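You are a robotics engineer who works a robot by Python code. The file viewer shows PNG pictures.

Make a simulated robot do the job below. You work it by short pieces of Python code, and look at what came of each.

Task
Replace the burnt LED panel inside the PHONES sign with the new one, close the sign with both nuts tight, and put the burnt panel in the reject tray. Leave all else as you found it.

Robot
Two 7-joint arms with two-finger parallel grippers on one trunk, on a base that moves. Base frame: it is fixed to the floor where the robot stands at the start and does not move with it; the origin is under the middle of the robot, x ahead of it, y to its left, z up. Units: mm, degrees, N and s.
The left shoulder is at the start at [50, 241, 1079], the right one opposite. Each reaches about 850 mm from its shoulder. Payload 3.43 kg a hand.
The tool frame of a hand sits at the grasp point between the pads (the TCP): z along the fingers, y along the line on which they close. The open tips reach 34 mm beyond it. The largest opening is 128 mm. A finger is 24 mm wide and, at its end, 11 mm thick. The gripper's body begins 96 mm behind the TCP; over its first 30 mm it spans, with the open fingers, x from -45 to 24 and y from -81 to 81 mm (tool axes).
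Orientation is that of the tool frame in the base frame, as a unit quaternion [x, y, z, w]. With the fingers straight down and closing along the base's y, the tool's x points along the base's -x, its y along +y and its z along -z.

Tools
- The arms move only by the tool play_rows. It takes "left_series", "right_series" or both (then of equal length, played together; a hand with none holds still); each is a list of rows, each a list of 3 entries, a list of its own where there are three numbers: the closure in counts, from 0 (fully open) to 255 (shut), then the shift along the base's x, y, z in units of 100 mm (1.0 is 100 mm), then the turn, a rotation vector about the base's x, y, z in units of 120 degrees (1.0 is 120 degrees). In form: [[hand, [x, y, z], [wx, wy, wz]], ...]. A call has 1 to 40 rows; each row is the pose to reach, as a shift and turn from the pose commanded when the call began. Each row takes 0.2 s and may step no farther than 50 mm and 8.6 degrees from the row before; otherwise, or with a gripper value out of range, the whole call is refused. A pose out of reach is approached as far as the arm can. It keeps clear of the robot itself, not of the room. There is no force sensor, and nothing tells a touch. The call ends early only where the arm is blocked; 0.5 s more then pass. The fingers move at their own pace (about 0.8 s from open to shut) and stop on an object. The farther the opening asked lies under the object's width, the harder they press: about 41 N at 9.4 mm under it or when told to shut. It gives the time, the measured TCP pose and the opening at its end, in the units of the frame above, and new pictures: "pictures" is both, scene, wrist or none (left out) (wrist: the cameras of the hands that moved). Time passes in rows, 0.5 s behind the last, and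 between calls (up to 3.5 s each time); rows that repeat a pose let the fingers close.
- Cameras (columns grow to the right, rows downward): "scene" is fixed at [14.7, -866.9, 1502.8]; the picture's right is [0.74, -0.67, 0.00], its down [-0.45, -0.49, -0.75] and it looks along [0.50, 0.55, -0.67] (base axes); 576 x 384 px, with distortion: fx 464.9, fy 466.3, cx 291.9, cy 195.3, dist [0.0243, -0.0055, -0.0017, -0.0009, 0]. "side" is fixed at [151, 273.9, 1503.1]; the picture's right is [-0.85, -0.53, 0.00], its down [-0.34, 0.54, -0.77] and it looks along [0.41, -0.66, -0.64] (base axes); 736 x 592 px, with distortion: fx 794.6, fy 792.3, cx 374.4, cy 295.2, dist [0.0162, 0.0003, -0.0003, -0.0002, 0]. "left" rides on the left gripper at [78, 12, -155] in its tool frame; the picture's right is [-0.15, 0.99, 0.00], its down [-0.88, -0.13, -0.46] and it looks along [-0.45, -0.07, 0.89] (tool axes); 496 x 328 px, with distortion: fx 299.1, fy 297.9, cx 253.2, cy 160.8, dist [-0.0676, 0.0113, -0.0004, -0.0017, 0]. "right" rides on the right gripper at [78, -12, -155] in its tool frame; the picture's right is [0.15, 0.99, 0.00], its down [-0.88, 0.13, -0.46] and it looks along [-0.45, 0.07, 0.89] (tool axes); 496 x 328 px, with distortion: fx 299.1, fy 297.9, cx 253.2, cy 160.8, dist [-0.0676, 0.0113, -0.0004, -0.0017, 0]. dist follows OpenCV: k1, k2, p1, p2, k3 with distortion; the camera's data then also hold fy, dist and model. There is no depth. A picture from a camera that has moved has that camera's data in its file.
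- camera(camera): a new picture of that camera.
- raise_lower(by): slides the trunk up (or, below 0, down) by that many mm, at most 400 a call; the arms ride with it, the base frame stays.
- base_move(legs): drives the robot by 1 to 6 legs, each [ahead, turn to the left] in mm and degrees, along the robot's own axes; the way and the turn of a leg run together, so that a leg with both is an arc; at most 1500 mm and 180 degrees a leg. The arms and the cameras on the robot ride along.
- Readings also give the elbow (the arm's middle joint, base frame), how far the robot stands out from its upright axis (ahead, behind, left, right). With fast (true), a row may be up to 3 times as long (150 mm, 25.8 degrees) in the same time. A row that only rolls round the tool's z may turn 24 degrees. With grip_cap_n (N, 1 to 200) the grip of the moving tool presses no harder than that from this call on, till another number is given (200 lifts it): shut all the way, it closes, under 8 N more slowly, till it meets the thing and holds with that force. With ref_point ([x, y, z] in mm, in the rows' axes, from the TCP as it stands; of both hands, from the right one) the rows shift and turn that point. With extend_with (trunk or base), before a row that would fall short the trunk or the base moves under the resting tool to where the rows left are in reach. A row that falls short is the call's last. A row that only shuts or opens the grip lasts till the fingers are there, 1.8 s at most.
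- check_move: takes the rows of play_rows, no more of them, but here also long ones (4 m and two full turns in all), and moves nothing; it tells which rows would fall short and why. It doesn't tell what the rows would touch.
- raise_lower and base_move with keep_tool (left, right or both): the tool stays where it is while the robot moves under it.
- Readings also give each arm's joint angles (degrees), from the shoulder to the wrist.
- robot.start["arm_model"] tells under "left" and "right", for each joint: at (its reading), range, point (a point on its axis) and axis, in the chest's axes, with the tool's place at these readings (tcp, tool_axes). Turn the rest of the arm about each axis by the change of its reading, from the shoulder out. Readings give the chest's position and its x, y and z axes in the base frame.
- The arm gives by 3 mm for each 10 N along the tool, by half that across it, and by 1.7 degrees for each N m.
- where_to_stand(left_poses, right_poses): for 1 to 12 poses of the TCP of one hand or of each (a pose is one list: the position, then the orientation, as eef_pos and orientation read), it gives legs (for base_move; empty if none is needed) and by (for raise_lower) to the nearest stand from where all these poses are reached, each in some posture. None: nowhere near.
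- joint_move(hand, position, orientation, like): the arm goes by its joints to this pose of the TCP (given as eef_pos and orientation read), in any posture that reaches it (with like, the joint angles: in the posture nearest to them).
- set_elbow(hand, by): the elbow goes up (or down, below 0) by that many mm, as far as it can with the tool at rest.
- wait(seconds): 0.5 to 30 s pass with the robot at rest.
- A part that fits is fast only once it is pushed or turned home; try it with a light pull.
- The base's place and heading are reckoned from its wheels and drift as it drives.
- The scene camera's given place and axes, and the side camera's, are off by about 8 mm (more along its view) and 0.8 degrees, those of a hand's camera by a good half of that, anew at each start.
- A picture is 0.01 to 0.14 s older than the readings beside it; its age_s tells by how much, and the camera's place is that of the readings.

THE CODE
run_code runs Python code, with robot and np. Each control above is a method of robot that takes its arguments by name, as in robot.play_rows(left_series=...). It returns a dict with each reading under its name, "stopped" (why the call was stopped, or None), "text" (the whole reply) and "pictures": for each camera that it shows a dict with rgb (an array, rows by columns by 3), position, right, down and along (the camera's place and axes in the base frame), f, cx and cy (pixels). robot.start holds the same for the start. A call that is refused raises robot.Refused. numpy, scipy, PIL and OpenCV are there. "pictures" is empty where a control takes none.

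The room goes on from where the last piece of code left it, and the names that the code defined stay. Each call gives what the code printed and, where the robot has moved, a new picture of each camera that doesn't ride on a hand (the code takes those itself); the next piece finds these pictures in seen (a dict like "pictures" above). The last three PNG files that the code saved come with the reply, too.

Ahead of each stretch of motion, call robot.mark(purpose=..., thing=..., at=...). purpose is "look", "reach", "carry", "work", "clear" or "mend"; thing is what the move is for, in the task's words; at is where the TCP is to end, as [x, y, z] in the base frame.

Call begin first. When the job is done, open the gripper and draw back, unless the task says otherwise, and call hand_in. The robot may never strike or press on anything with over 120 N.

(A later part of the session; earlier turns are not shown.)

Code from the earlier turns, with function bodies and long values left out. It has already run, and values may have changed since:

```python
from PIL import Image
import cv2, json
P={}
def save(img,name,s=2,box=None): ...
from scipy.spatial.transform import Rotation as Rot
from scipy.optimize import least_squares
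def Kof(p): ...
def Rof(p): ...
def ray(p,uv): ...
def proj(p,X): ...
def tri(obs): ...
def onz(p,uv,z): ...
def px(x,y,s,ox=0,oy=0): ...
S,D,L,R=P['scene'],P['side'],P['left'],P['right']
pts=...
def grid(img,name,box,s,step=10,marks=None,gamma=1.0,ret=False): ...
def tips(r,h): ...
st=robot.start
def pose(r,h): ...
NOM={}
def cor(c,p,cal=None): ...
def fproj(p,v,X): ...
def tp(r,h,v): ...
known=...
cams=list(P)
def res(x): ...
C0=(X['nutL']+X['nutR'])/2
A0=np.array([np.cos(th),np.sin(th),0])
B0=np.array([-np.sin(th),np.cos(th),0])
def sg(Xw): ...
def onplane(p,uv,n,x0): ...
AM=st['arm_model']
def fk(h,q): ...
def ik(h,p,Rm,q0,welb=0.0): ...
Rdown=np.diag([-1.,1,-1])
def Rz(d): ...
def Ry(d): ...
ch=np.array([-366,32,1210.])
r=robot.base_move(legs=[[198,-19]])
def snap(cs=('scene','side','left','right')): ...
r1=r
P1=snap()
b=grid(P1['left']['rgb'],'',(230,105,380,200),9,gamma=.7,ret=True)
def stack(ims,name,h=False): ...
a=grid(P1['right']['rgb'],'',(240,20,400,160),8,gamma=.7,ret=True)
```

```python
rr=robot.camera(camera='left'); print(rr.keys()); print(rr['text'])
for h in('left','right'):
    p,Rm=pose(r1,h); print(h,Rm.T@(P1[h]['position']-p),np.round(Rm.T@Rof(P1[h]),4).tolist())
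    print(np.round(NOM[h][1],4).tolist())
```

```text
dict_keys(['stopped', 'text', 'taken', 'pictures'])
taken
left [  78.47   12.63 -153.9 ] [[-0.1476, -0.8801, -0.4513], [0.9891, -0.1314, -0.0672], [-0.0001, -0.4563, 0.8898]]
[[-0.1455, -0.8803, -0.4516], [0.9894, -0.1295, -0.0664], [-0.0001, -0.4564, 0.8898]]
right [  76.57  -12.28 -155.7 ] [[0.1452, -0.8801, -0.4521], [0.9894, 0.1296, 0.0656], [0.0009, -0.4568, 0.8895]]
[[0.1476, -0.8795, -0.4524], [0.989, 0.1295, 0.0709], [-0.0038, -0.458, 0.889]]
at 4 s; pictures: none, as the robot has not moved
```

```python
def he(h):
    s=1 if h=='left' else -1
    rt=np.array([-s*0.1466,0.9892,0]);al=np.array([-0.4517,-s*0.0669,0.8897]);rt/=np.linalg.norm(rt);al-=rt*(al@rt);al/=np.linalg.norm(al)
    return np.array([78,12*s,-155.]),np.array([rt,np.cross(al,rt),al]).T
HE={h:he(h) for h in('left','right')}
def toolpose(r,pic,h):
    p,Rm=pose(r,h); R2=Rof(pic)@HE[h][1].T
    Rm=Rot.from_matrix([Rm,R2]).mean().as_matrix()
    return (p+pic['position']-Rm@HE[h][0])/2,Rm
FR={}   # frames
def addframe(name,cam,pic,r=None,stage=1):
    f=dict(cam=cam,pic=pic,stage=stage)
    if r is not None: f['p'],f['R']=toolpose(r,pic,cam); f['gap']=r[cam+'_finger_gap']
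    FR[name]=f; return f
def rv(v): return cv2.Rodrigues(np.radians(np.array(v,float)))[0]
PAR={}  # fitted parameters
def campose(name,par=None):
    par=PAR if par is None else par; f=FR[name]; c=f['cam']; v=par.get('cal_'+c,np.zeros(6))
    if 'p' in f:
        n=par.get('n_'+name,np.zeros(6)); p=f['p']+n[:3]; Rt=rv(n[3:])@f['R']
        o=p+Rt@HE[c][0]; Rm=Rt@HE[c][1]
    else: o=np.array(f['pic']['position'],float);Rm=f.setdefault('R0',Rof(f['pic'])) if 'R0' not in f else f['R0']
    o=o+Rm@v[:3];Rm=Rm@rv(v[3:])
    if f['stage']==0:
        o,Rm=drift(o,par),rv([0,0,par.get('drift',np.zeros(3))[2]])@Rm
    return o,Rm
def drift(o,par):
    d=par.get('drift',np.zeros(3)); return rv([0,0,d[2]])@(o-C0)+C0+np.array([d[0],d[1],0])
def pj(pic,o,Rm,Xw):
    Xc=(np.atleast_2d(Xw)-o)@Rm;x,y=Xc[:,0]/Xc[:,2],Xc[:,1]/Xc[:,2];k1,k2,p1,p2,k3=pic['dist'];r2=x*x+y*y;f=1+k1*r2+k2*r2*r2
    return np.c_[pic['f']*(x*f+2*p1*x*y+p2*(r2+2*x*x))+pic['cx'],pic['fy']*(y*f+p1*(r2+2*y*y)+2*p2*x*y)+pic['cy']].squeeze()
def cam(name):
    o,Rm=campose(name); q=dict(FR[name]['pic']); q['position']=o;q['right'],q['down'],q['along']=Rm.T; return q
addframe('S','scene',S,stage=0);addframe('D','side',D,stage=0);addframe('L0','left',L,st,0);addframe('R0','right',R,st,0)
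addframe('L1','left',P1['left'],r1);addframe('R1','right',P1['right'],r1)
nm2={id(S):'S',id(D):'D',id(L):'L0',id(R):'R0'}
OBS=[(nm2[id(p)],k,np.array(uv),2 if('tray' in k or 'yel' in k) else .6) for k,v in pts.items() for p,uv in v]
def ob(fr,s=.5,**kw):
    for k,uv in kw.items(): OBS.append((fr,k,np.array(uv,float),s))
ob('L1',nutR=(62.1,50.4),nutL=(295.5,12.8),covFR=(52.4,27.7),covBR=(68.8,72.6),covBL=(305.4,36.2),tabFR=(310.7,182.2),tabFL=(340.3,178.8),panTR=(245,186.2),scr=(308,128.8),cardBL=(235,135.5))
ob('R1',nutR=(318.2,97.7),covFR=(312.3,73.2),covBR=(303.5,112.7),footR=(286.6,68.3),botFR=(295,56.7))
ob('R1',1.,cardBR=px(419,397,2.5),panTL=px(1232,616,2.5))
ob('D',nutL=(151.8,387.2),covBL=(128.7,388.2),covFL=(157.3,424.7),panTR=(136.8,258.3),cardBL=(184,360.5))
ob('D',1.,tabFR=(42.7,283))
ob('S',.7,covBR=(294.7,148.3),panTR=(350,91.2),panTL=(302.3,46.5),scr=(312.3,120),cardBL=(337.3,151.7),tabFR=(327.7,66),tabFL=(318.7,57.7))
KN=[('S' if c=='scene' else 'D',Xk,np.array(uv)) for c,p,Xk,uv in known if c in('scene','side')]
TIP=[('left',(1,-64),(161,135.5)),('left',(-1,-64),(169.5,165)),('left',(1,64),(348.3,110.3)),('left',(-1,64),(347.8,141.5)),
('right',(1,-64),(160.2,115.7)),('right',(-1,-64),(160,147)),('right',(1,64),(354.5,143)),('right',(-1,64),(345,173))]
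SAMEZ=[('nutR','nutL',.3),('footL','footR',.5),('covFR','covFL',.2),('covFR','covBR',.2),('covFR','covBL',.2),('botFR','botFL',.5),('yelBR','yelBL',.5),('trayFL','trayFR',1),('botFR','cardBR',2),('cardBL','cardBR',.5),('panTR','panTL',.5),('tabFR','tabFL',.3)]
EXTRA=[]
def toolcam(h,par=None):
    v=(PAR if par is None else par).get('cal_'+h,np.zeros(6));return HE[h][0]+HE[h][1]@v[:3],HE[h][1]@rv(v[3:])
def BA(show=True):
    keys={}
    for c in cams: keys['cal_'+c]=np.array([6,6,10,.6,.6,.6])*(1 if c in('scene','side') else .6)
    keys['drift']=np.array([4,4,.5]); keys['tip']=np.array([.5,.4])
    used={o[0] for o in OBS}
    for n,f in FR.items():
        if 'p' in f and n in used: keys['n_'+n]=np.array([.45,.45,.45,.07,.07,.07])*f.get('k',1)
    pn=sorted({o[1] for o in OBS})
    for k in pn:
        if k not in PAR: PAR[k]=tri([(cam(o[0]),o[2]) for o in OBS if o[1]==k])[0]
    order=list(keys)+pn; x0=np.concatenate([PAR.get(k,np.zeros(len(keys[k]))) if k in keys else PAR[k] for k in order])
    sz=np.cumsum([0]+[len(keys[k]) if k in keys else 3 for k in order])
    byf={n:[o for o in OBS if o[0]==n] for n in used}
    def un(x): return {k:x[sz[i]:sz[i+1]] for i,k in enumerate(order)}
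    def f(x):
        par=un(x);r=[par[k]/s for k,s in keys.items()];cp={n:campose(n,par) for n in used}
        for n,os_ in byf.items():
            uv=np.atleast_2d(pj(FR[n]['pic'],*cp[n],np.array([par[o[1]] for o in os_])))
            r.append(((uv-np.array([o[2] for o in os_]))/np.array([o[3] for o in os_])[:,None]).ravel())
        for n,Xk,uv in KN: r.append((pj(FR[n]['pic'],*cp[n],drift(Xk,par))-uv)/1.2)
        for h,(sx,y),uv in TIP: r.append((pj(P[h],*toolcam(h,par),np.array([sx*(11.4+par['tip'][0]),y,34+par['tip'][1]]))-uv)/.6)
        r.append([(par[a][2]-par[b][2])/s for a,b,s in SAMEZ])
        for e in EXTRA: r.append(np.atleast_1d(e(par)))
        return np.concatenate(r)
    s=least_squares(f,x0,loss='soft_l1',x_scale='jac',max_nfev=40); PAR.update(un(s.x))
    cov=np.linalg.pinv(s.jac.T@s.jac); sd=un(np.sqrt(np.diag(cov)))
    if show:
        print('cost',s.cost)
        for k in order:
            if k in keys:
                if not k.startswith('n_'): print(k,PAR[k])
            else: print(k,PAR[k],'sd',np.round(sd[k],1),'sg',sg(PAR[k]),[(o[0],np.round(pj(FR[o[0]]['pic'],*campose(o[0]),PAR[k])-o[2],1).tolist()) for o in OBS if o[1]==k and np.abs(pj(FR[o[0]]['pic'],*campose(o[0]),PAR[k])-o[2]).max()>.9])
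BA()
```

```text
cost 21.080440310412506
cal_scene [ 1.09  2.15 13.76 -0.17  0.28  1.  ]
cal_side [-1.63  1.41  6.21  0.31  0.28 -0.59]
cal_left [-1.96 -0.48 -2.47 -0.01  0.08 -0.28]
cal_right [-2.23 -3.73  5.69  0.55  0.04 -0.06]
drift [ 1.44 -3.81 -0.64]
tip [ 0.03 -0.25]
botFL [561.23 -33.45 777.85] sd [1.7 1.4 2.1] sg [-20.46 151.15 777.85] []
botFR [ 455.75 -324.29  777.86] sd [1.5 1.4 2.1] sg [ -25.51 -158.19  777.86] []
cardBL [ 755.01 -240.68  778.11] sd [2.1 1.6 2.6] sg [230.23  18.3  778.11] []
cardBR [ 619.23 -641.39  778.08] sd [2.4 2.3 2.6] sg [ 232.3  -404.78  778.08] []
cardTR [ 761.34 -689.66 1039.96] sd [2.7 2.5 2.5] sg [ 382.38 -404.16 1039.96] []
covBL [613.53 -48.96 971.46] sd [1.1 1.  1.1] sg [ 34.04 153.51 971.46] []
covBR [ 506.49 -344.46  971.5 ] sd [1.1 1.  1.1] sg [  29.03 -160.74  971.5 ] []
covFL [559.97 -29.64 971.49] sd [1.3 1.1 1.1] sg [-22.89 154.35 971.49] [('D', [-1.0, -0.5])]
covFR [ 453.3  -324.87  971.49] sd [1.  0.9 1.1] sg [ -27.64 -159.53  971.49] []
footL [589.49 -30.63 779.63] sd [2.2 1.7 2.8] sg [  5.35 163.02 779.63] []
footR [ 474.52 -344.33  779.62] sd [1.9 1.5 2.8] sg [  -1.24 -171.03  779.62] []
nutL [582.61 -50.65 987.74] sd [1.  1.  1.1] sg [  5.36 141.85 987.74] [('L0', [0.3, 0.9])]
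nutR [ 483.81 -323.6   987.77] sd [0.9 0.9 1.1] sg [   0.8  -148.4   987.77] []
panTL [885.1   20.11 932.22] sd [3.8 3.6 2.4] sg [268.33 307.24 932.22] []
panTR [ 794.21 -233.64  932.21] sd [1.9 1.5 2.3] sg [265.    37.72 932.21] []
scr [811.02 -96.64 782.29] sd [2.6 2.  4. ] sg [236.29 172.73 782.29] []
tabFL [845.19 -82.56 949.16] sd [2.3 1.5 2.5] sg [264.02 197.17 949.16] []
tabFR [ 828.49 -128.89  949.16] sd [2.1 1.4 2.5] sg [263.31 147.92 949.16] []
trayFL [ 398.39 -368.66  803.76] sd [2.5 2.7 3.4] sg [ -65.29 -218.81  803.76] [('R0', [-0.8, 1.3])]
trayFR [ 500.27 -750.84  803.84] sd [3.6 3.7 3.5] sg [ 155.46 -547.    803.84] []
yelBL [552.42 -60.01 799.26] sd [3.4 2.9 4.8] sg [-20.14 123.17 799.26] []
yelBR [ 465.87 -295.21  799.27] sd [2.7 3.3 4.8] sg [ -25.4  -127.39  799.27] [('R0', [2.1, 0.2]), ('S', [0.3, 2.1]), ('D', [0.1, -0.9])]
at 4 s; pictures: none, as the robot has not moved
```

```python
def setframe():
    global C0,A0,B0,TH
    C0=(PAR['nutL']+PAR['nutR'])/2;C0[2]=0;d=PAR['nutL']-PAR['nutR'];TH=-np.degrees(np.arctan2(d[0],d[1]))
    A0=Rz(TH)[:,0];B0=Rz(TH)[:,1];print('frame',C0,TH,np.linalg.norm(d))
C00=C0.copy()
def drift(o,par):
    d=par.get('drift',np.zeros(3)); return rv([0,0,d[2]])@(o-C00)+C00+np.array([d[0],d[1],0])
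setframe()
def W(a,b,z): return C0+a*A0+b*B0+np.array([0,0,z])
def RW(yaw,pit=0): return Rz(TH)@Ry(pit)@Rz(yaw)@Rdown
def chest(r): return np.array(r['chest position']),np.array(r['chest axes']).T
cp_,cR=chest(r1); print(sg(cp_),cR)
def ikw(h,p,Rm,q0,welb=0):
    q,e,el=ik(h,cR.T@(p-cp_),cR.T@Rm,np.array(q0,float),welb); return q,e,sg(cp_+cR@el)
for h in('left','right'):
    t,Rt,_=fk(h,r1[h+'_joint angles']);print(cp_+cR@t,r1[h+'_eef_pos'])
for q0 in([89,36,82,119,87,97,0],[89,36,82,119,-93,-97,0],[-60,120,80,119,90,-90,0]):
    q=q0;print()
    for n,p,yaw,pit in [('hover',(0,-145,1160),90,0),('nut',(0,-145,1008),90,0),('nut table',(125,-150,813),90,0),('old',(0,0,975),90,0),('old up',(0,0,1170),90,0),('tray',(50,-380,1100),90,0),('tray',(50,-380,1000),90,-20),('tray',(-10,-380,900),90,-45),('tray',(-45,-380,850),90,-72)]:
        q,e,el=ikw('right',W(*p),RW(yaw,pit),q);print(n,np.round(q),round(e,1),np.round(el))
```

```text
frame [ 533.21 -187.13    0.  ] -19.899132908000528 290.2822633908069
[-365.1    28.78 1218.8 ] [[ 0.94  0.34  0.  ]
 [-0.34  0.94 -0.  ]
 [-0.    0.    1.  ]]
[ 630.39 -129.41 1215.1 ] [629.6, -129.9, 1214.6]
[ 444.2  -402.98 1237.42] [442.9, -402.2, 1236.6]

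hover [158. -21. 145. 104.  39.  82.  48.] 118.4 [-189. -112. 1484.]
nut [139. -21. 145. 119.  60.  61.  26.] 125.1 [-111. -111. 1431.]
nut table [ 96. -21. 145.  67.  59.  54.  60.] 64.6 [ -21. -111. 1233.]
old [ 88. -21. 145.   4.  42. 107. 110.] 205.5 [ -22. -111. 1192.]
old up [112. -21. 145.   4.  51. 113. 113.] 199.4 [ -36. -111. 1311.]
tray [145. -10. 136. 101.  35.  62.  37.] 0.0 [-125. -170. 1461.]
tray [146.   2. 145. 122.  73.  28.  -5.] 0.0 [-128. -233. 1466.]
tray [ 146.   54.  145.  136.  143.   46. -120.] 0.0 [-204. -470. 1353.]
tray [ 142.   94.  138.  119.  104.   65. -125.] 0.0 [-322. -521. 1183.]

hover [ 116.  -21.   87.  115. -115. -113.  170.] 225.9 [ -48. -119. 1348.]
nut [140. -21. 145. 139. -94. -53. 170.] 145.1 [-115. -111. 1434.]
nut table [100. -21. 145. 102. -69. -49. 170.] 139.8 [ -23. -111. 1252.]
old [132. -21. 145. 136. -91. -66. 170.] 249.3 [ -85. -111. 1402.]
old up [ 158.  -21.  145.  142. -104.  -67.  170.] 286.1 [-191. -112. 1485.]
tray [  89.  -20.   67.  112.  -94. -113.  170.] 69.4 [ -17. -121. 1222.]
tray [127. -18. 126. 122. -88. -56. 170.] 0.1 [ -67. -132. 1388.]
tray [100.  -1. 136. 136. -34. -91. 120.] 0.0 [  -6. -221. 1257.]
tray [  38.  -21.  120.  119.   44. -113.  163.] 3.0 [-140. -117.  980.]

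hover [ -60.  135.   89.  114.  118. -100.  -19.] 0.0 [-112. -417. 1335.]
nut [-64. 135.  66. 124. 102. -76. -17.] 0.0 [-103. -419. 1312.]
nut table [-64. 145.  31. 106. 102. -37. -34.] 92.2 [ -73. -381. 1317.]
old [-64. 145.  64. 125. 102. -62.  -7.] 79.2 [ -73. -375. 1327.]
old up [-59. 145.  90. 113. 120. -88. -10.] 67.3 [ -86. -373. 1355.]
tray [ -63.  107.   80.  101.  100. -103.  -61.] 0.0 [-215. -503. 1264.]
tray [-64.  90.  65. 122.  79. -74. -56.] 0.0 [-296. -522. 1218.]
tray [-61.  53.  34. 136.  34. -41. -59.] 0.0 [-460. -467. 1117.]
tray [-58.  27.  19. 119.  18.   6. -75.] 0.0 [-536. -361. 1060.]
at 4 s; pictures: none, as the robot has not moved
```

```python
for q0 in([89,36,-82,119,-87,97,0],[89,36,-82,119,93,-97,0],[89,36,-82,119,87,97,0],[89,36,-82,119,-93,-97,0]):
  for yw in (90,-90):
    q=q0;print(q0,yw)
    for n,p,yaw,pit in [('hover',(0,-145,1160),yw,0),('nut',(0,-145,1008),yw,0),('nut table',(125,-150,813),yw,0),('old',(0,0,975),yw,0),('old up',(0,0,1170),yw,0),('tray',(50,-380,1100),yw,0),('tray',(50,-380,1000),yw,-20),('tray',(-10,-380,900),yw,-45),('tray',(-45,-380,850),yw,-72)]:
        q,e,el=ikw('right',W(*p),RW(yaw,pit),q);print('  ',n,np.round(q),round(e,1),np.round(el))
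        if e>5 and n=='hover': break
```

```text
[89, 36, -82, 119, -87, 97, 0] 90
   hover [123.  45. -94. 114. -61.  98. 160.] 0.0 [-117. -417. 1343.]
   nut [ 108.   47. -105.  124.  -81.   82.  165.] 0.0 [ -99. -427. 1281.]
   nut table [  84.   32. -113.   86.  -93.   64.  146.] 0.0 [ -43. -360. 1183.]
   old [ 127.    7. -129.  111.  -59.   51.  170.] 0.0 [ -58. -232. 1393.]
   old up [ 141.   15. -114.  100.  -42.   79.  159.] 0.0 [-117. -273. 1451.]
   tray [ 144.   68. -135.  101.  -72.   93.  116.] 0.0 [-227. -495. 1314.]
   tray [ 140.   91. -139.  122. -101.   74.  123.] 0.0 [-296. -522. 1216.]
   tray [ 118.  126. -145.  136. -147.   41.  123.] 0.0 [-458. -471. 1123.]
   tray [ 104.  140. -145.  127. -162.   -3.  123.] 72.7 [-534. -420. 1147.]
[89, 36, -82, 119, -87, 97, 0] -90
   hover [102.  43. -70. 114. -69. 112. -13.] 0.0 [ -81. -409. 1277.]
   nut [ 86.  48. -80. 124. -88.  97. -14.] 0.0 [ -92. -429. 1206.]
   nut table [  70.   35.  -92.   86. -106.   76.  -37.] 0.0 [ -63. -371. 1128.]
   old [ 85.  20. -86. 111. -94.  94.   0.] 0.0 [ -18. -300. 1193.]
   old up [104.  16. -71. 100. -72. 110.  -1.] 0.0 [ -22. -280. 1298.]
   tray [ 95.  73. -75. 101. -84. 110. -60.] 0.0 [-205. -502. 1234.]
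   tray [  85.   90.  -85.  122. -101.   74.  -56.] 0.0 [-296. -522. 1219.]
   tray [ 105.  117. -139.  136. -156.   35.  -41.] 0.0 [-436. -494. 1170.]
   tray [ 104.  140. -145.  127. -162.   -3.  -57.] 72.7 [-534. -420. 1147.]
[89, 36, -82, 119, 93, -97, 0] 90
   hover [ 102.   43.  -70.  114.  111. -112.  -13.] 0.0 [ -81. -409. 1277.]
   nut [ 86.  48. -80. 124.  92. -97. -14.] 0.0 [ -92. -429. 1206.]
   nut table [ 70.  35. -92.  85.  74. -76. -37.] 0.0 [ -63. -371. 1128.]
   old [ 85.  20. -86. 111.  86. -94.   0.] 0.0 [ -17. -300. 1193.]
   old up [ 104.   16.  -71.  100.  108. -110.   -1.] 0.0 [ -22. -280. 1298.]
   tray [  95.   73.  -75.  101.   96. -110.  -60.] 0.0 [-205. -502. 1234.]
   tray [ 85.  90. -85. 122.  79. -74. -56.] 0.0 [-296. -522. 1219.]
   tray [ 105.  117. -139.  136.   24.  -35.  -41.] 0.0 [-435. -494. 1170.]
   tray [ 110.  145. -145.  125.  -53.    8.   11.] 70.1 [-541. -400. 1118.]
[89, 36, -82, 119, 93, -97, 0] -90
   hover [123.  45. -94. 114. 119. -98. 160.] 0.0 [-117. -417. 1343.]
   nut [ 108.   47. -105.  124.   99.  -82.  165.] 0.0 [ -99. -427. 1281.]
   nut table [  84.   32. -113.   85.   87.  -64.  146.] 0.0 [ -43. -360. 1183.]
   old [ 127.    7. -129.  111.  121.  -51.  170.] 0.0 [ -58. -232. 1393.]
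   old up [ 141.   15. -114.  100.  138.  -79.  159.] 0.0 [-117. -273. 1451.]
   tray [ 144.   68. -135.  101.  108.  -93.  116.] 0.0 [-227. -495. 1314.]
   tray [ 140.   91. -139.  122.   79.  -74.  123.] 0.0 [-296. -522. 1216.]
   tray [ 118.  126. -145.  136.   33.  -41.  123.] 0.0 [-458. -470. 1123.]
   tray [ 108.  145. -145.  124.  -33.    8.  170.] 70.7 [-543. -400. 1125.]
[89, 36, -82, 119, 87, 97, 0] 90
   hover [158. -21. 145. 104.  39.  82.  48.] 118.4 [-189. -112. 1484.]
[89, 36, -82, 119, 87, 97, 0] -90
   hover [125.  45. -97. 114. -60.  97. -21.] 0.0 [-121. -416. 1351.]
   nut [ 110.   47. -107.  124.  -80.   81.  -16.] 0.0 [-100. -425. 1290.]
   nut table [  86.   31. -115.   86.  -92.   62.  -34.] 0.0 [ -41. -357. 1189.]
   old [ 104.   18. -105.  111.  -81.   75.   -0.] 0.0 [ -21. -291. 1284.]
   old up [120.  19. -89. 100. -60.  95.  -7.] 0.0 [ -55. -293. 1369.]
   tray [115.  73. -99. 101. -80. 104. -61.] 0.0 [-214. -503. 1262.]
   tray [ 107.   90. -106.  122. -101.   74.  -56.] 0.0 [-296. -522. 1218.]
   tray [ 117.  125. -144.  136. -148.   40.  -55.] 0.0 [-456. -474. 1129.]
   tray [ 104.  140. -145.  127. -162.   -3.  -57.] 72.7 [-534. -420. 1147.]
[89, 36, -82, 119, -93, -97, 0] 90
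   hover [ 168.  -15. -145.  124. -162.  -36.  -67.] 207.7 [-237. -123. 1506.]
[89, 36, -82, 119, -93, -97, 0] -90
   hover [ 158.  -21.  145.  104. -141.  -82.   48.] 118.3 [-189. -112. 1484.]
at 4 s; pictures: none, as the robot has not moved
```

```python
from scipy.ndimage import uniform_filter1d
def Rx(d): return Rot.from_euler('x',d,degrees=True).as_matrix()
def RS(s): return Rz(TH)@Rx(s[5])@Ry(s[4])@Rz(s[3])@Rdown      # state: a,b,z,yaw,pitch,lean,gap
def state(p,Rm,yaw0=0,gap=128):
    e=Rot.from_matrix(Rz(-TH)@Rm@Rdown.T).as_euler('XYZ',degrees=True)
    y=e[2]+360*np.round((yaw0-e[2])/360); return np.r_[sg(p),y,e[1],e[0],gap]
CMD={h:state(FR[n]['p'],FR[n]['R']) for h,n in(('left','L1'),('right','R1'))}
for h in CMD: CMD[h][4:6]=0
print(CMD)
def cnt(g): return float(np.clip(255*(1-g/128.),0,255))
def S_(h,base=None,**kw):
    s=(CMD[h] if base is None else base).copy()
    for k,v in kw.items():
        ks=['a','b','z','yaw','pit','lean','g']
        if k in ks: s[ks.index(k)]=v
        else: s[ks.index(k[1:])]+=v
    return s
def plan(h,wps,v=40,w=8,rnd=.8,n=None,start=None):
    """wps: states, or (state, mm per row) for a slower leg"""
    cur=(CMD[h] if start is None else start).copy();T=[0];Q=[cur]
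    for x in wps:
        s,vv=x if isinstance(x,tuple) else (x,v)
        d=s-Q[-1];T.append(T[-1]+max(np.linalg.norm(d[:3])/vv,np.linalg.norm(d[3:6])/w,abs(d[6])/40,1e-3));Q.append(s)
    T=np.array(T);Q=np.array(Q);tot=T[-1]+2*rnd;N=int(np.ceil(tot)) if n is None else n
    tt=np.arange(-2*rnd-.1,T[-1]+2*rnd+.1,.02);dq=np.array([np.interp(tt,T,Q[:,i]) for i in range(7)]).T
    dq=uniform_filter1d(dq,max(1,int(2*rnd/.02)),axis=0,mode='nearest')
    ts=-rnd+tot*np.arange(1,N+1)/N;out=np.array([np.interp(ts,tt,dq[:,i]) for i in range(7)]).T;out[-1]=Q[-1]
    return out
def rows(h,sts):
    p0=W(*CMD[h][:3]);R0=RS(CMD[h]);prev=np.zeros(3);out=[]
    for s in sts:
        r=Rot.from_matrix(RS(s)@R0.T).as_rotvec();n=np.linalg.norm(r)
        ax=r/n if n>1e-6 else (prev/np.linalg.norm(prev) if np.linalg.norm(prev)>1e-6 else np.zeros(3))
        r=min([r+k*2*np.pi*ax for k in(-1,0,1)],key=lambda c:np.linalg.norm(c-prev));prev=r
        out.append([int(round(cnt(s[6]))),((W(*s[:3])-p0)/100).tolist(),(np.degrees(r)/120).tolist()])
    return out
def pad(d):
    n=max(len(x) for x in d.values());return {h:np.vstack([x]+[x[-1:]]*(n-len(x))) for h,x in d.items()}
LOG=[]
def meas(r,h): return state(*pose(r,h),CMD[h][3],r[h+'_finger_gap'])
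def report(r,hs=('left','right')):
    print('t',r['time'],'stopped',r['stopped'],'chest z',r['chest position'][2])
    for h in hs: print(h,'cmd',CMD[h],'err',meas(r,h)[:6]-CMD[h][:6],'gap',r[h+'_finger_gap'],'\n   q',r[h+'_joint angles'],'elbow',np.round(sg(r[h+'_elbow'])))
def chk(left=None,right=None,**kw):
    d=pad({h:np.array(x) for h,x in(('left',left),('right',right)) if x is not None})
    print(robot.check_move(**{h+'_series':rows(h,x) for h,x in d.items()},**kw)['text'])
def go(left=None,right=None,quiet=False,**kw):
    global r
    d=pad({h:np.array(x) for h,x in(('left',left),('right',right)) if x is not None})
    r=robot.play_rows(**{h+'_series':rows(h,x) for h,x in d.items()},**kw)
    for h in d: CMD[h]=d[h][-1].copy()
    LOG.append(({h:CMD[h].copy() for h in CMD},r))
    if r['stopped'] or not quiet: report(r,tuple(d))
    if r['stopped'] or 'short' in r['text']: print(r['text'])
    return r
def shot(name,h):
    pic=robot.camera(camera=h)['pictures'][h]; addframe(name,h,pic,r if h in CMD else None); return pic['rgb']
nL,nR=sg(PAR['nutL']),sg(PAR['nutR'])
pl=plan('left',[S_('left',a=nL[0],b=nL[1],z=1090,yaw=-55,g=60),S_('left',a=nL[0],b=nL[1],z=1042,yaw=-65,g=50)])
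chk(left=pl)
robot.mark(purpose='reach',thing='left nut',at=W(nL[0],nL[1],1042).tolist())
go(left=pl)
sR=S_('right',a=nR[0],b=nR[1],z=1150,yaw=-82)
q,e,el=ikw('right',W(*sR[:3]),RS(sR),[110,45,-80,114,115,-107,155]);print(q,e,el)
q0=np.array(r['right_joint angles'])
for t in np.linspace(0,1,11):
    tt,Rt,_=fk('right',q0+(q-q0)*t);print(np.round(sg(cp_+cR@tt)),np.round(Rt[:,2],2))
save(shot('L2','left'),'b.png',2.5)
```

```text
{'left': array([  70.9 ,   86.92, 1214.04,    0.29,    0.  ,    0.  ,  128.  ]), 'right': array([ -10.98, -233.17, 1236.96,    0.05,    0.  ,    0.  ,  128.  ])}
every row is in reach
t 7.3 stopped None chest z 1220.2
left cmd [  -0.    145.14 1042.    -65.      0.      0.     50.  ] err [-0.46  0.95  0.6   0.09 -0.09  0.21] gap 49.8 
   q [96.8, 36.5, -85.9, 119.0, -81.4, 94.6, -162.0] elbow [ -58.  438. 1253.]
[ 109.67   45.04  -80.06  114.8   113.3  -105.12  156.31] 8.3989603709793e-05 [ -95.51 -417.   1300.05]
[ -11. -233. 1236.] [ 0.  0. -1.]
[ -21. -293. 1242.] [ 0.06  0.08 -0.99]
[ -33. -334. 1230.] [ 0.11  0.19 -0.98]
[ -40. -351. 1208.] [ 0.13  0.3  -0.95]
[ -37. -346. 1182.] [ 0.12  0.4  -0.91]
[ -28. -321. 1160.] [ 0.08  0.48 -0.87]
[ -16. -283. 1147.] [ 0.01  0.51 -0.86]
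[  -7. -239. 1143.] [-0.05  0.48 -0.88]
[  -2. -197. 1143.] [-0.09  0.38 -0.92]
[  -1. -164. 1145.] [-0.07  0.21 -0.97]
[  -0. -145. 1150.] [ 0. -0. -1.]
at 7 s; pictures: scene, side, b.png
```

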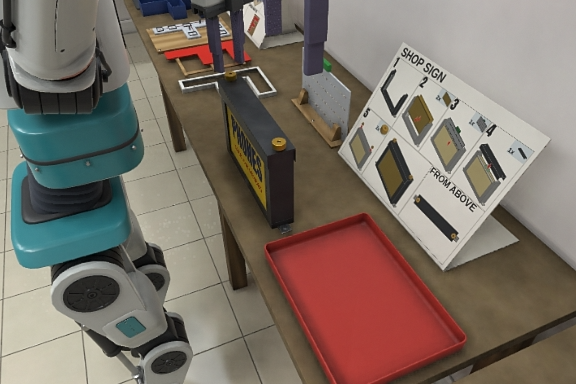

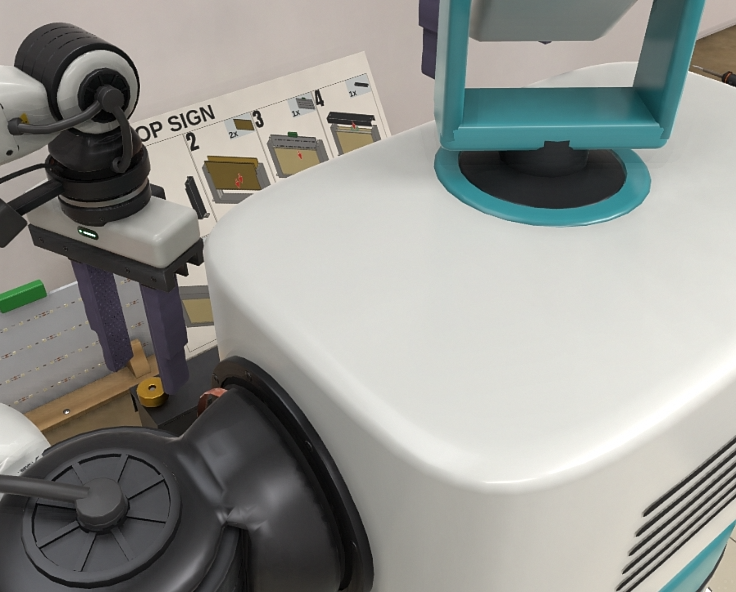

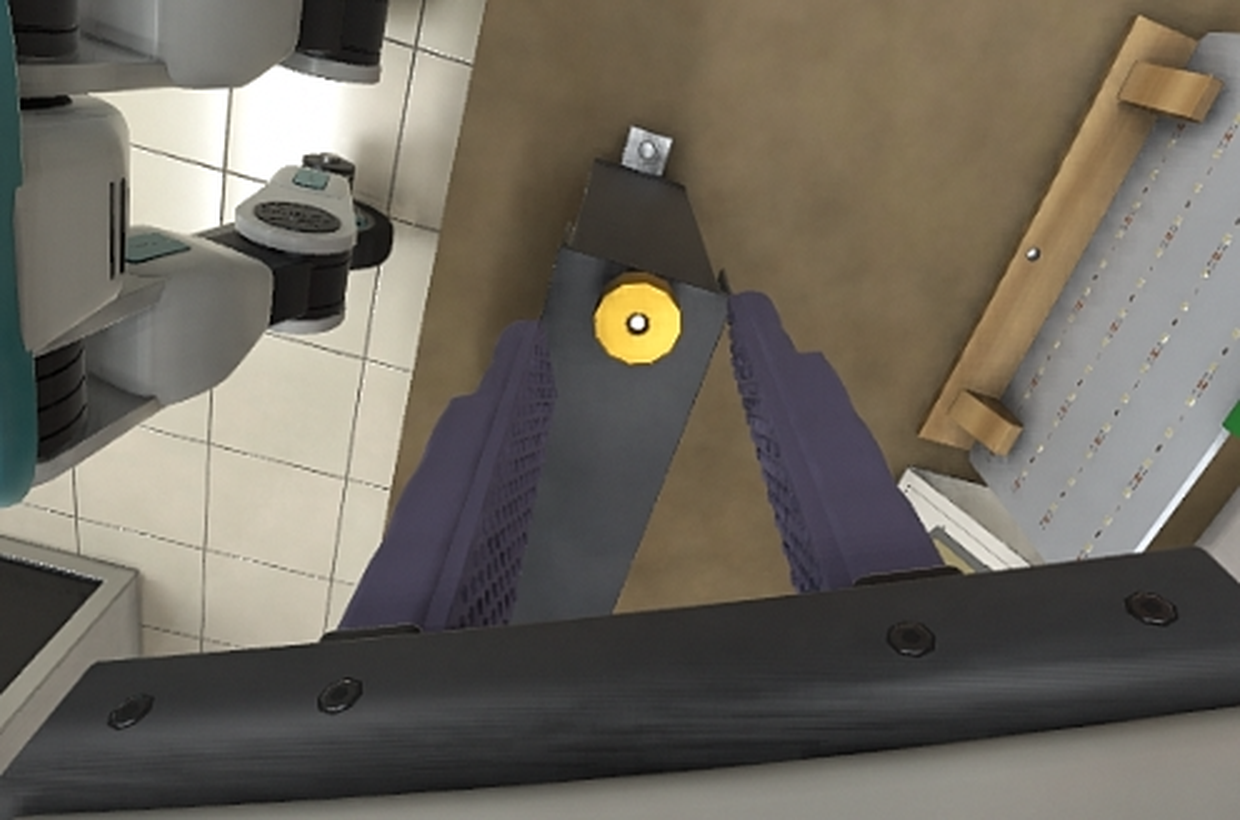

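```python
sR=S_('right',a=nR[0],b=nR[1],z=1110,yaw=-86)
q,e,el=ikw('right',W(*sR[:3]),RS(sR),[105,45,-82,114,108,-100,158]);print(q,e,el)
robot.mark(purpose='reach',thing='right nut',at=W(nR[0],nR[1],1042).tolist())
r=robot.joint_move(hand='right',position=W(*sR[:3]).tolist(),orientation=Rot.from_matrix(RS(sR)).as_quat().tolist(),like=q.tolist())
CMD['right']=sR;report(r)
shot('R2','right')
if not r['stopped'] and np.abs(meas(r,'right')[:4]-sR[:4]).max()<3:
    go(right=plan('right',[S_('right',z=1042,g=50)],v=25))
    save(shot('R3','right'),'c.png',2.5)
save(FR['R2']['pic']['rgb'],'b.png',2.5)
```

```text
[ 105.53   46.56  -82.42  118.63  108.68 -101.11  160.8 ] 0.00018687809551308824 [ -95.23 -423.04 1281.85]
t 11.8 stopped None chest z 1219.8
left cmd [  -0.    145.14 1042.    -65.      0.      0.     50.  ] err [-0.22  1.15  0.9   0.09 -0.09  0.21] gap 50.2 
   q [97.9, 36.5, -86.9, 118.9, -80.8, 93.8, -162.2] elbow [ -59.  439. 1256.]
right cmd [  -0.   -145.14 1110.    -86.      0.      0.    128.  ] err [ 1.72  0.2  -0.2  -0.04  0.35  0.09] gap 127.7 
   q [103.4, 46.4, -80.3, 118.2, 108.0, -102.4, 160.7] elbow [ -94. -420. 1277.]
t 13.1 stopped None chest z 1220.0
right cmd [  -0.   -145.14 1042.    -86.      0.      0.     50.  ] err [-0.28 -0.42 -0.8   0.05  0.09 -0.35] gap 49.9 
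   q [98.1, 48.2, -87.2, 122.6, 99.2, -94.7, 161.0] elbow [ -97. -426. 1253.]
at 13 s; pictures: scene, side, c.png, b.png
```

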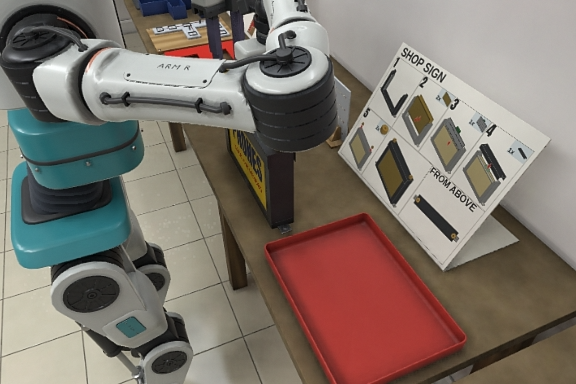

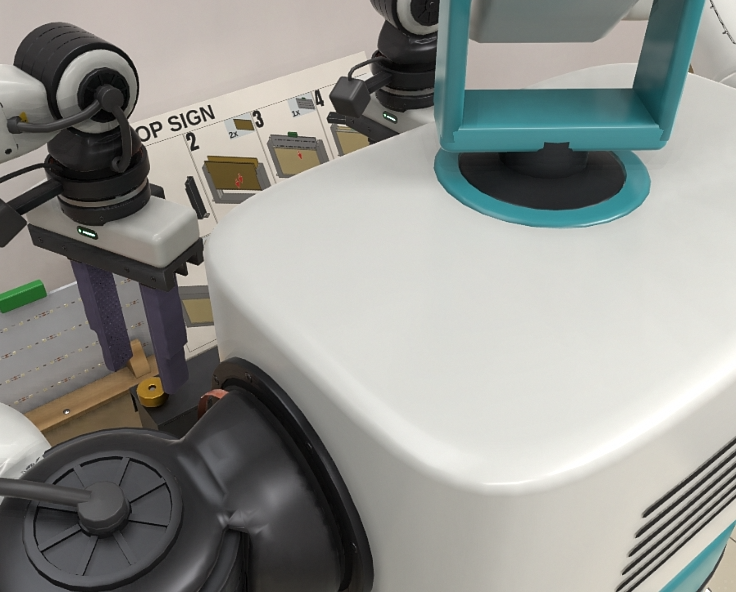

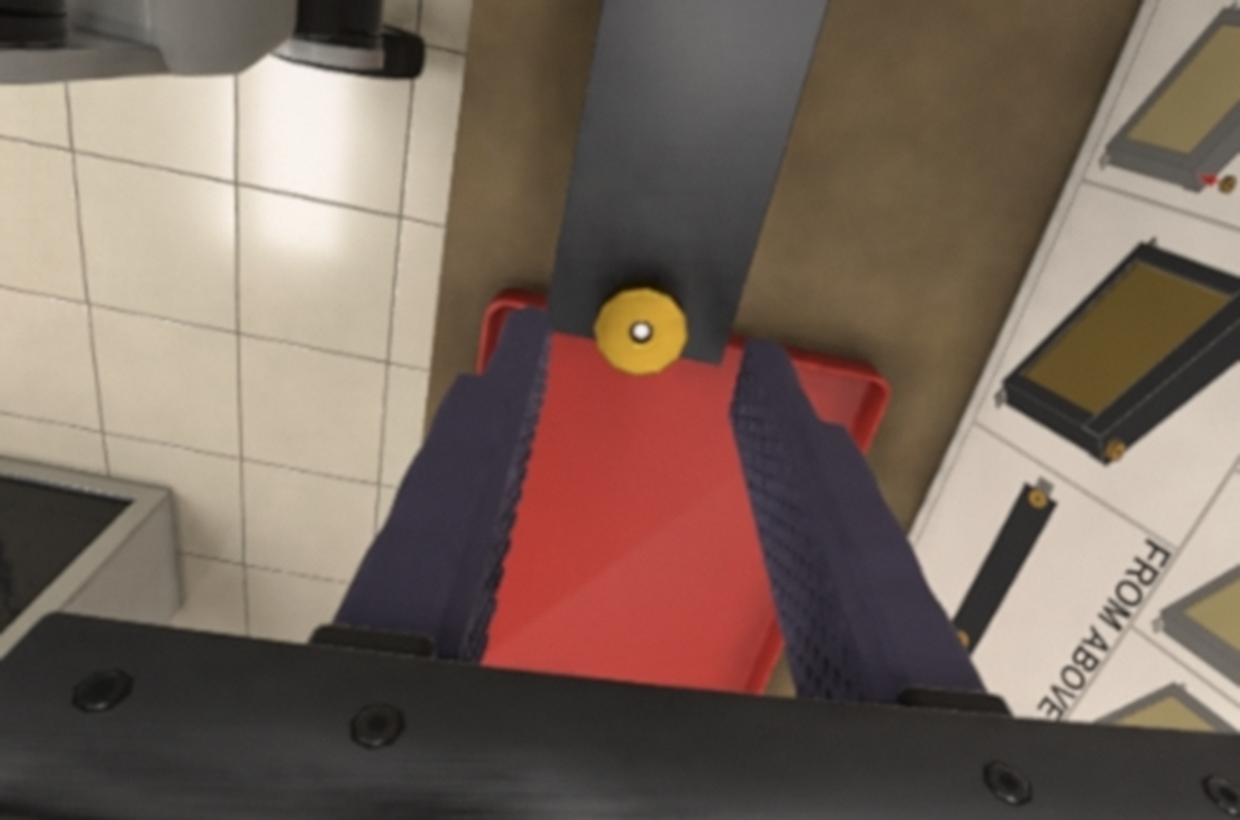

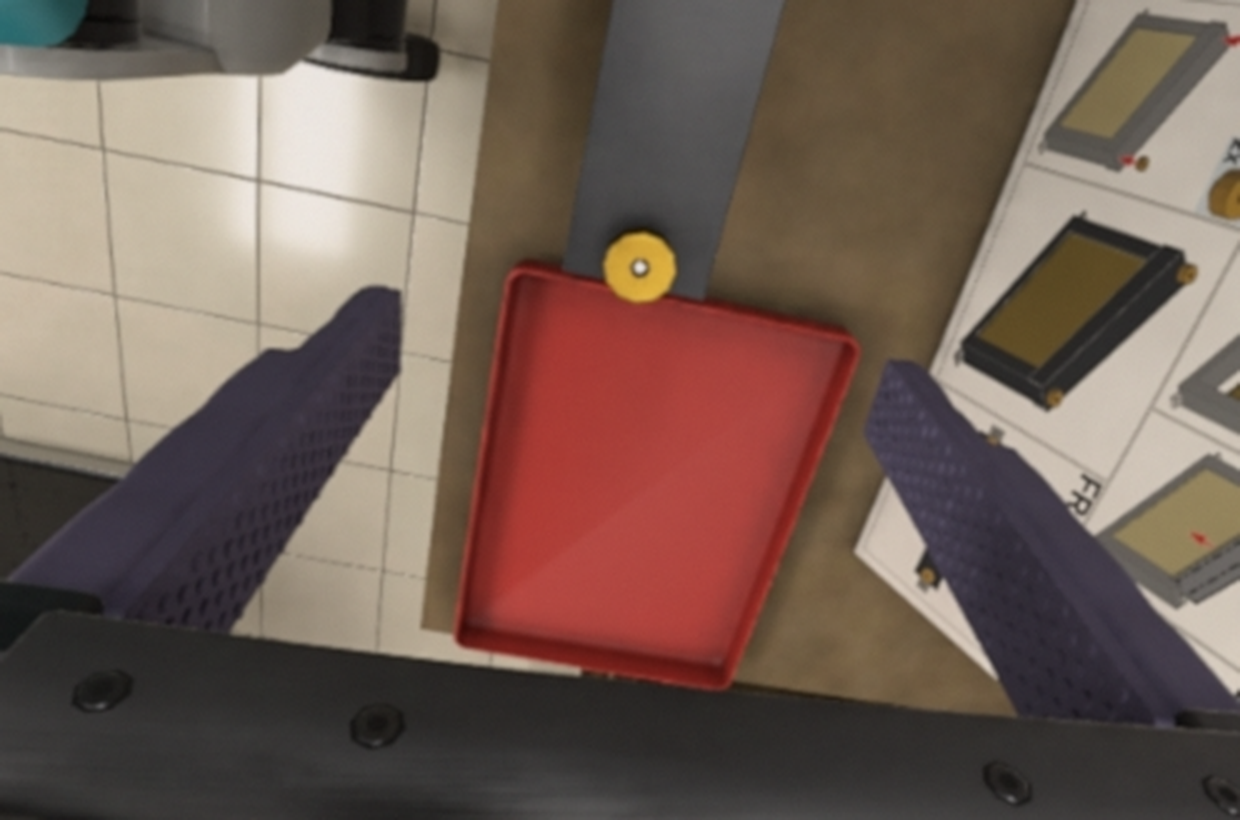

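```python
def G(n,box,s,gamma=.7,marks=None,step=10): return grid(FR[n]['pic']['rgb'],'',box,s,step=step,gamma=gamma,ret=True,marks=marks)
def PJ(n,Xw): return pj(FR[n]['pic'],*campose(n),np.array(Xw))
stack([G('L2',(205,45,310,160),10,marks=PJ('L2',[PAR[k] for k in('nutL','covBL','covFL','footL','botFL')]))],'a.png')
stack([G('R2',(210,80,310,130),12),G('R3',(210,105,310,170),12)],'b.png')
stack([G('L2',(360,0,496,230),6)],'c.png')
```

```text
at 13 s; pictures: a.png, b.png, c.png
```

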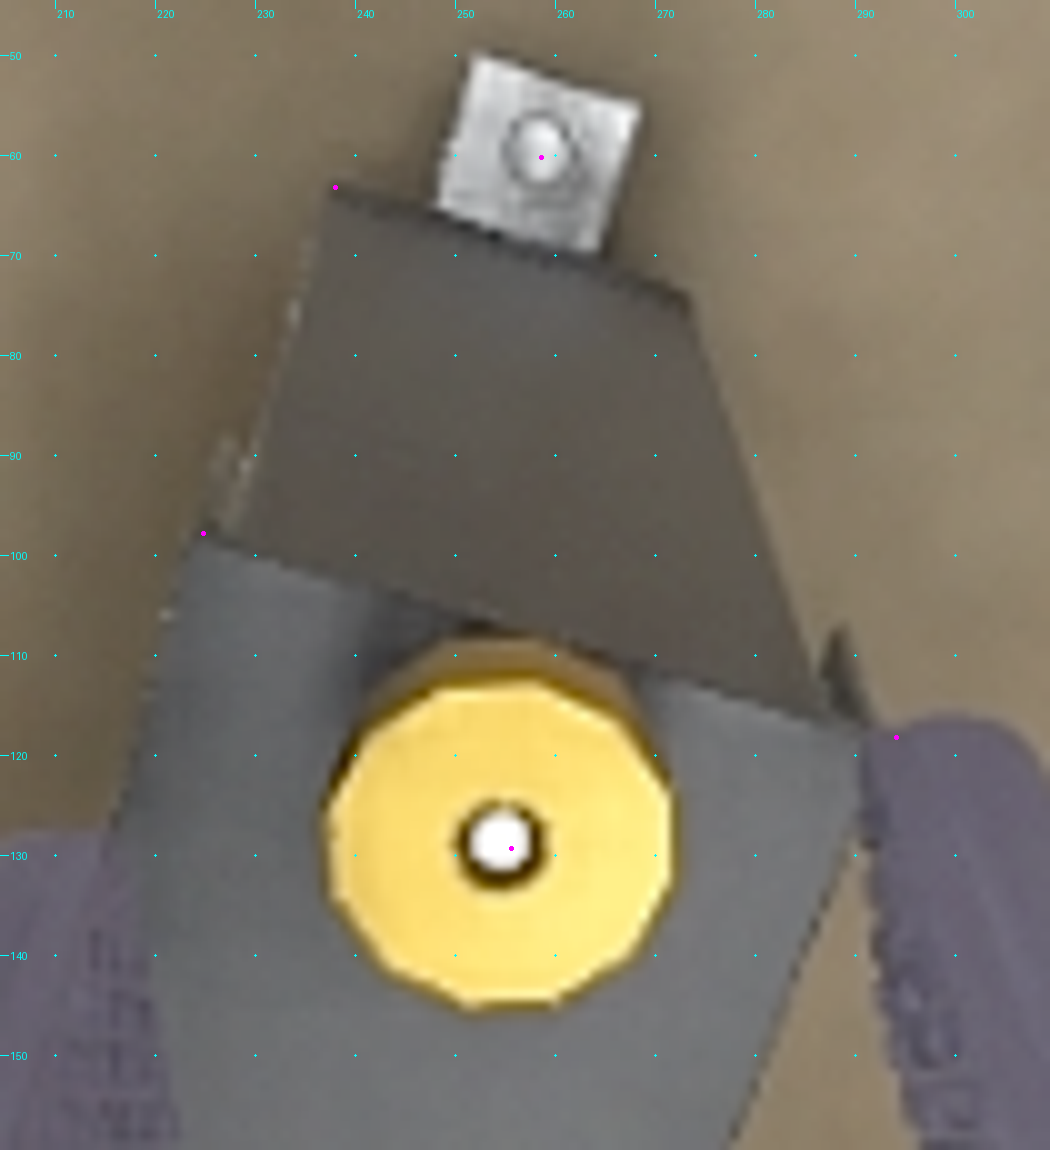

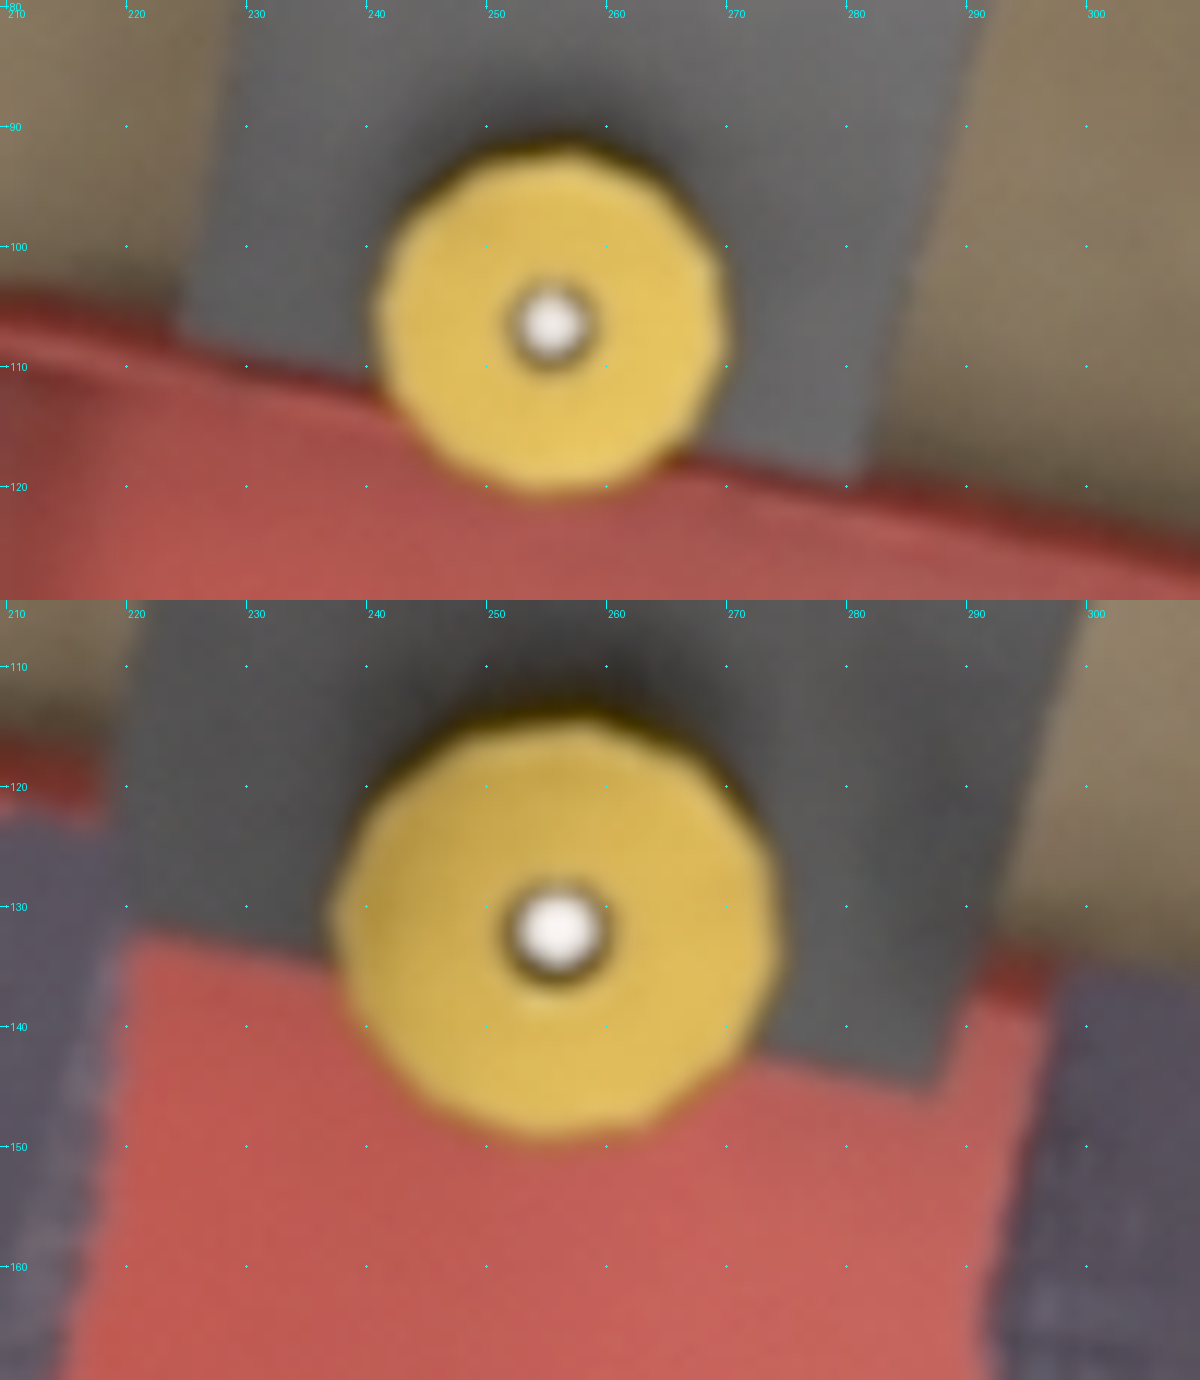

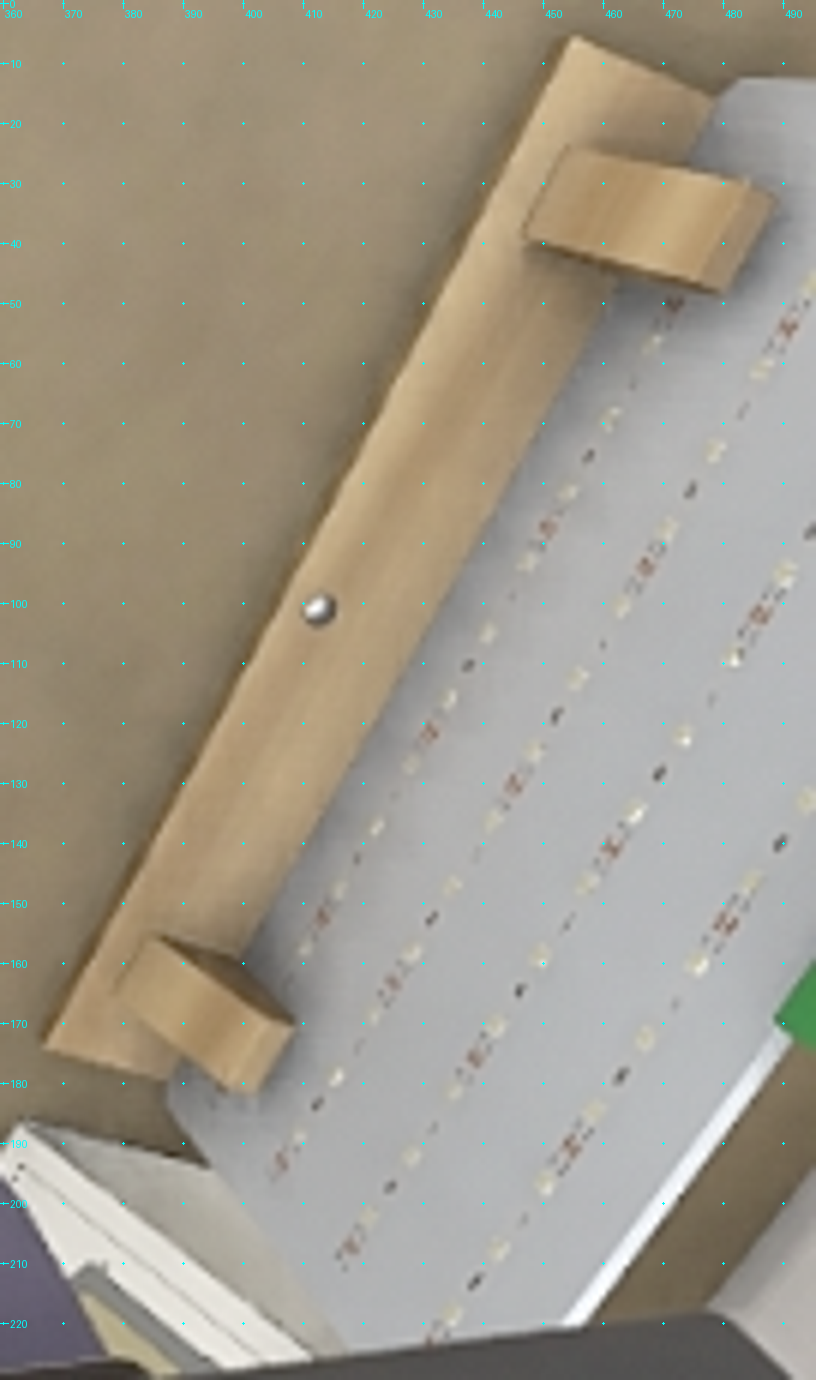

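```python
ob('L2',.3,nutL=(254.6,129.0))
ob('L2',.6,covFL=(223.7,98.2),covBL=(292.2,117.8),footL=(258.5,59.8),botFL=(237.5,63),scr=(412.6,101),cardBL=(363,186.3))
ob('R2',.3,nutR=(255.4,106.6)); ob('R2',.6,covFR=(223.8,108),covBR=(281.4,120)); ob('R2',1,cardBR=px(856,551,2.5))
ob('R3',.3,nutR=(256.0,132.3)); ob('R3',.6,covBR=(287.8,146.2))
FR['R2']['k']=1.5
EXTRA[:]=[lambda p:np.r_[((p['covFL']+p['covBL'])/2-p['nutL'])@A0/.5,((p['covFR']+p['covBR'])/2-p['nutR'])@A0/.5,(p['covFL']-p['covBL']-p['covFR']+p['covBR'])[:2]/.3,(p['footL']-p['nutL'])@A0/.3,(p['footR']-p['nutR'])@A0/.3]]
BA()
for n,k in(('L2','nutL'),('R3','nutR'),('R2','nutR')):
    f=FR[n];nn=PAR['n_'+n];print(n,'tool',sg(f['p']+nn[:3]),nn)
c=cam('L2');print(np.linalg.norm(onz(c,(237,129),PAR['nutL'][2])-onz(c,(272.3,129),PAR['nutL'][2])))
```

```text
cost 28.131678779818763
cal_scene [ 0.65  1.92 13.47 -0.17  0.32  0.96]
cal_side [-1.16  1.52  5.54  0.33  0.24 -0.58]
cal_left [-1.95 -0.43 -2.78 -0.01  0.1  -0.38]
cal_right [-2.05 -4.39  5.79  0.4  -0.01 -0.12]
drift [ 0.95 -4.18 -0.51]
tip [ 0.04 -0.19]
botFL [560.62 -33.5  777.84] sd [0.8 0.8 1.7] sg [-26.52 153.78 777.84] []
botFR [ 456.11 -325.03  777.83] sd [0.9 1.  1.7] sg [ -25.56 -155.91  777.83] []
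cardBL [ 755.23 -240.68  778.15] sd [1.2 1.2 2.1] sg [226.99  25.21 778.15] []
cardBR [ 620.34 -641.63  778.1 ] sd [1.4 1.8 2. ] sg [ 236.63 -397.71  778.1 ] [('R2', [0.1, 1.1])]
cardTR [ 762.42 -689.59 1040.42] sd [2.  2.1 2. ] sg [ 386.55 -394.45 1040.42] []
covBL [612.73 -48.95 971.8 ] sd [0.6 0.5 0.9] sg [ 27.74 156.99 971.8 ] []
covBR [ 506.69 -345.01  971.87] sd [0.5 0.6 0.9] sg [  28.8  -157.49  971.87] []
covFL [559.17 -29.7  971.85] sd [0.6 0.6 0.9] sg [-29.17 156.86 971.85] [('D', [-1.1, -0.6])]
covFR [ 453.09 -325.65  971.84] sd [0.5 0.6 0.9] sg [ -28.19 -157.52  971.84] []
footL [589.26 -30.73 778.9 ] sd [0.6 0.7 1.8] sg [ -0.53 166.14 778.9 ] []
footR [ 475.93 -345.21  778.86] sd [0.6 1.1 1.8] sg [  -0.06 -168.14  778.86] []
nutL [582.03 -50.63 987.86] sd [0.5 0.5 0.9] sg [ -0.55 144.96 987.86] []
nutR [ 483.74 -323.94  987.9 ] sd [0.4 0.5 0.9] sg [   0.05 -145.48  987.9 ] [('D', [-0.0, 1.0])]
panTL [884.47  19.92 932.5 ] sd [3.3 3.  2. ] sg [259.81 314.24 932.5 ] []
panTR [ 794.22 -233.32  932.49] sd [1.4 1.2 1.9] sg [261.15  45.4  932.49] []
scr [810.79 -96.27 781.98] sd [1.6 1.1 2.8] sg [230.08 179.91 781.98] []
tabFL [844.85 -82.15 949.3 ] sd [1.9 1.1 2.2] sg [257.3  204.78 949.3 ] []
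tabFR [ 828.32 -128.49  949.3 ] sd [1.6 1.  2.2] sg [257.53 155.59 949.3 ] []
trayFL [ 398.67 -369.48  803.78] sd [2.2 2.5 3.2] sg [ -64.44 -217.25  803.78] [('R0', [-0.8, 1.1])]
trayFR [ 501.57 -751.55  803.87] sd [3.1 3.4 3.2] sg [ 162.35 -541.5   803.87] []
yelBL [551.9  -60.2  799.25] sd [3.2 2.7 4.7] sg [-25.63 125.71 799.25] []
yelBR [ 466.04 -295.83  799.26] sd [2.5 3.2 4.7] sg [ -26.16 -125.08  799.26] [('R0', [2.2, -0.0]), ('S', [0.3, 2.1]), ('D', [-0.0, -1.0])]
L2 tool [  -0.62  145.62 1041.64] [ 0.18 -0.21  0.08 -0.01 -0.   -0.  ]
R3 tool [   0.86 -146.38 1042.39] [ 0.25  0.29 -0.12  0.01 -0.    0.  ]
R2 tool [   1.42 -146.   1109.85] [-0.3  -0.08 -0.03 -0.02  0.01 -0.01]
26.57012603253061
at 13 s; pictures: none, as the robot has not moved
```

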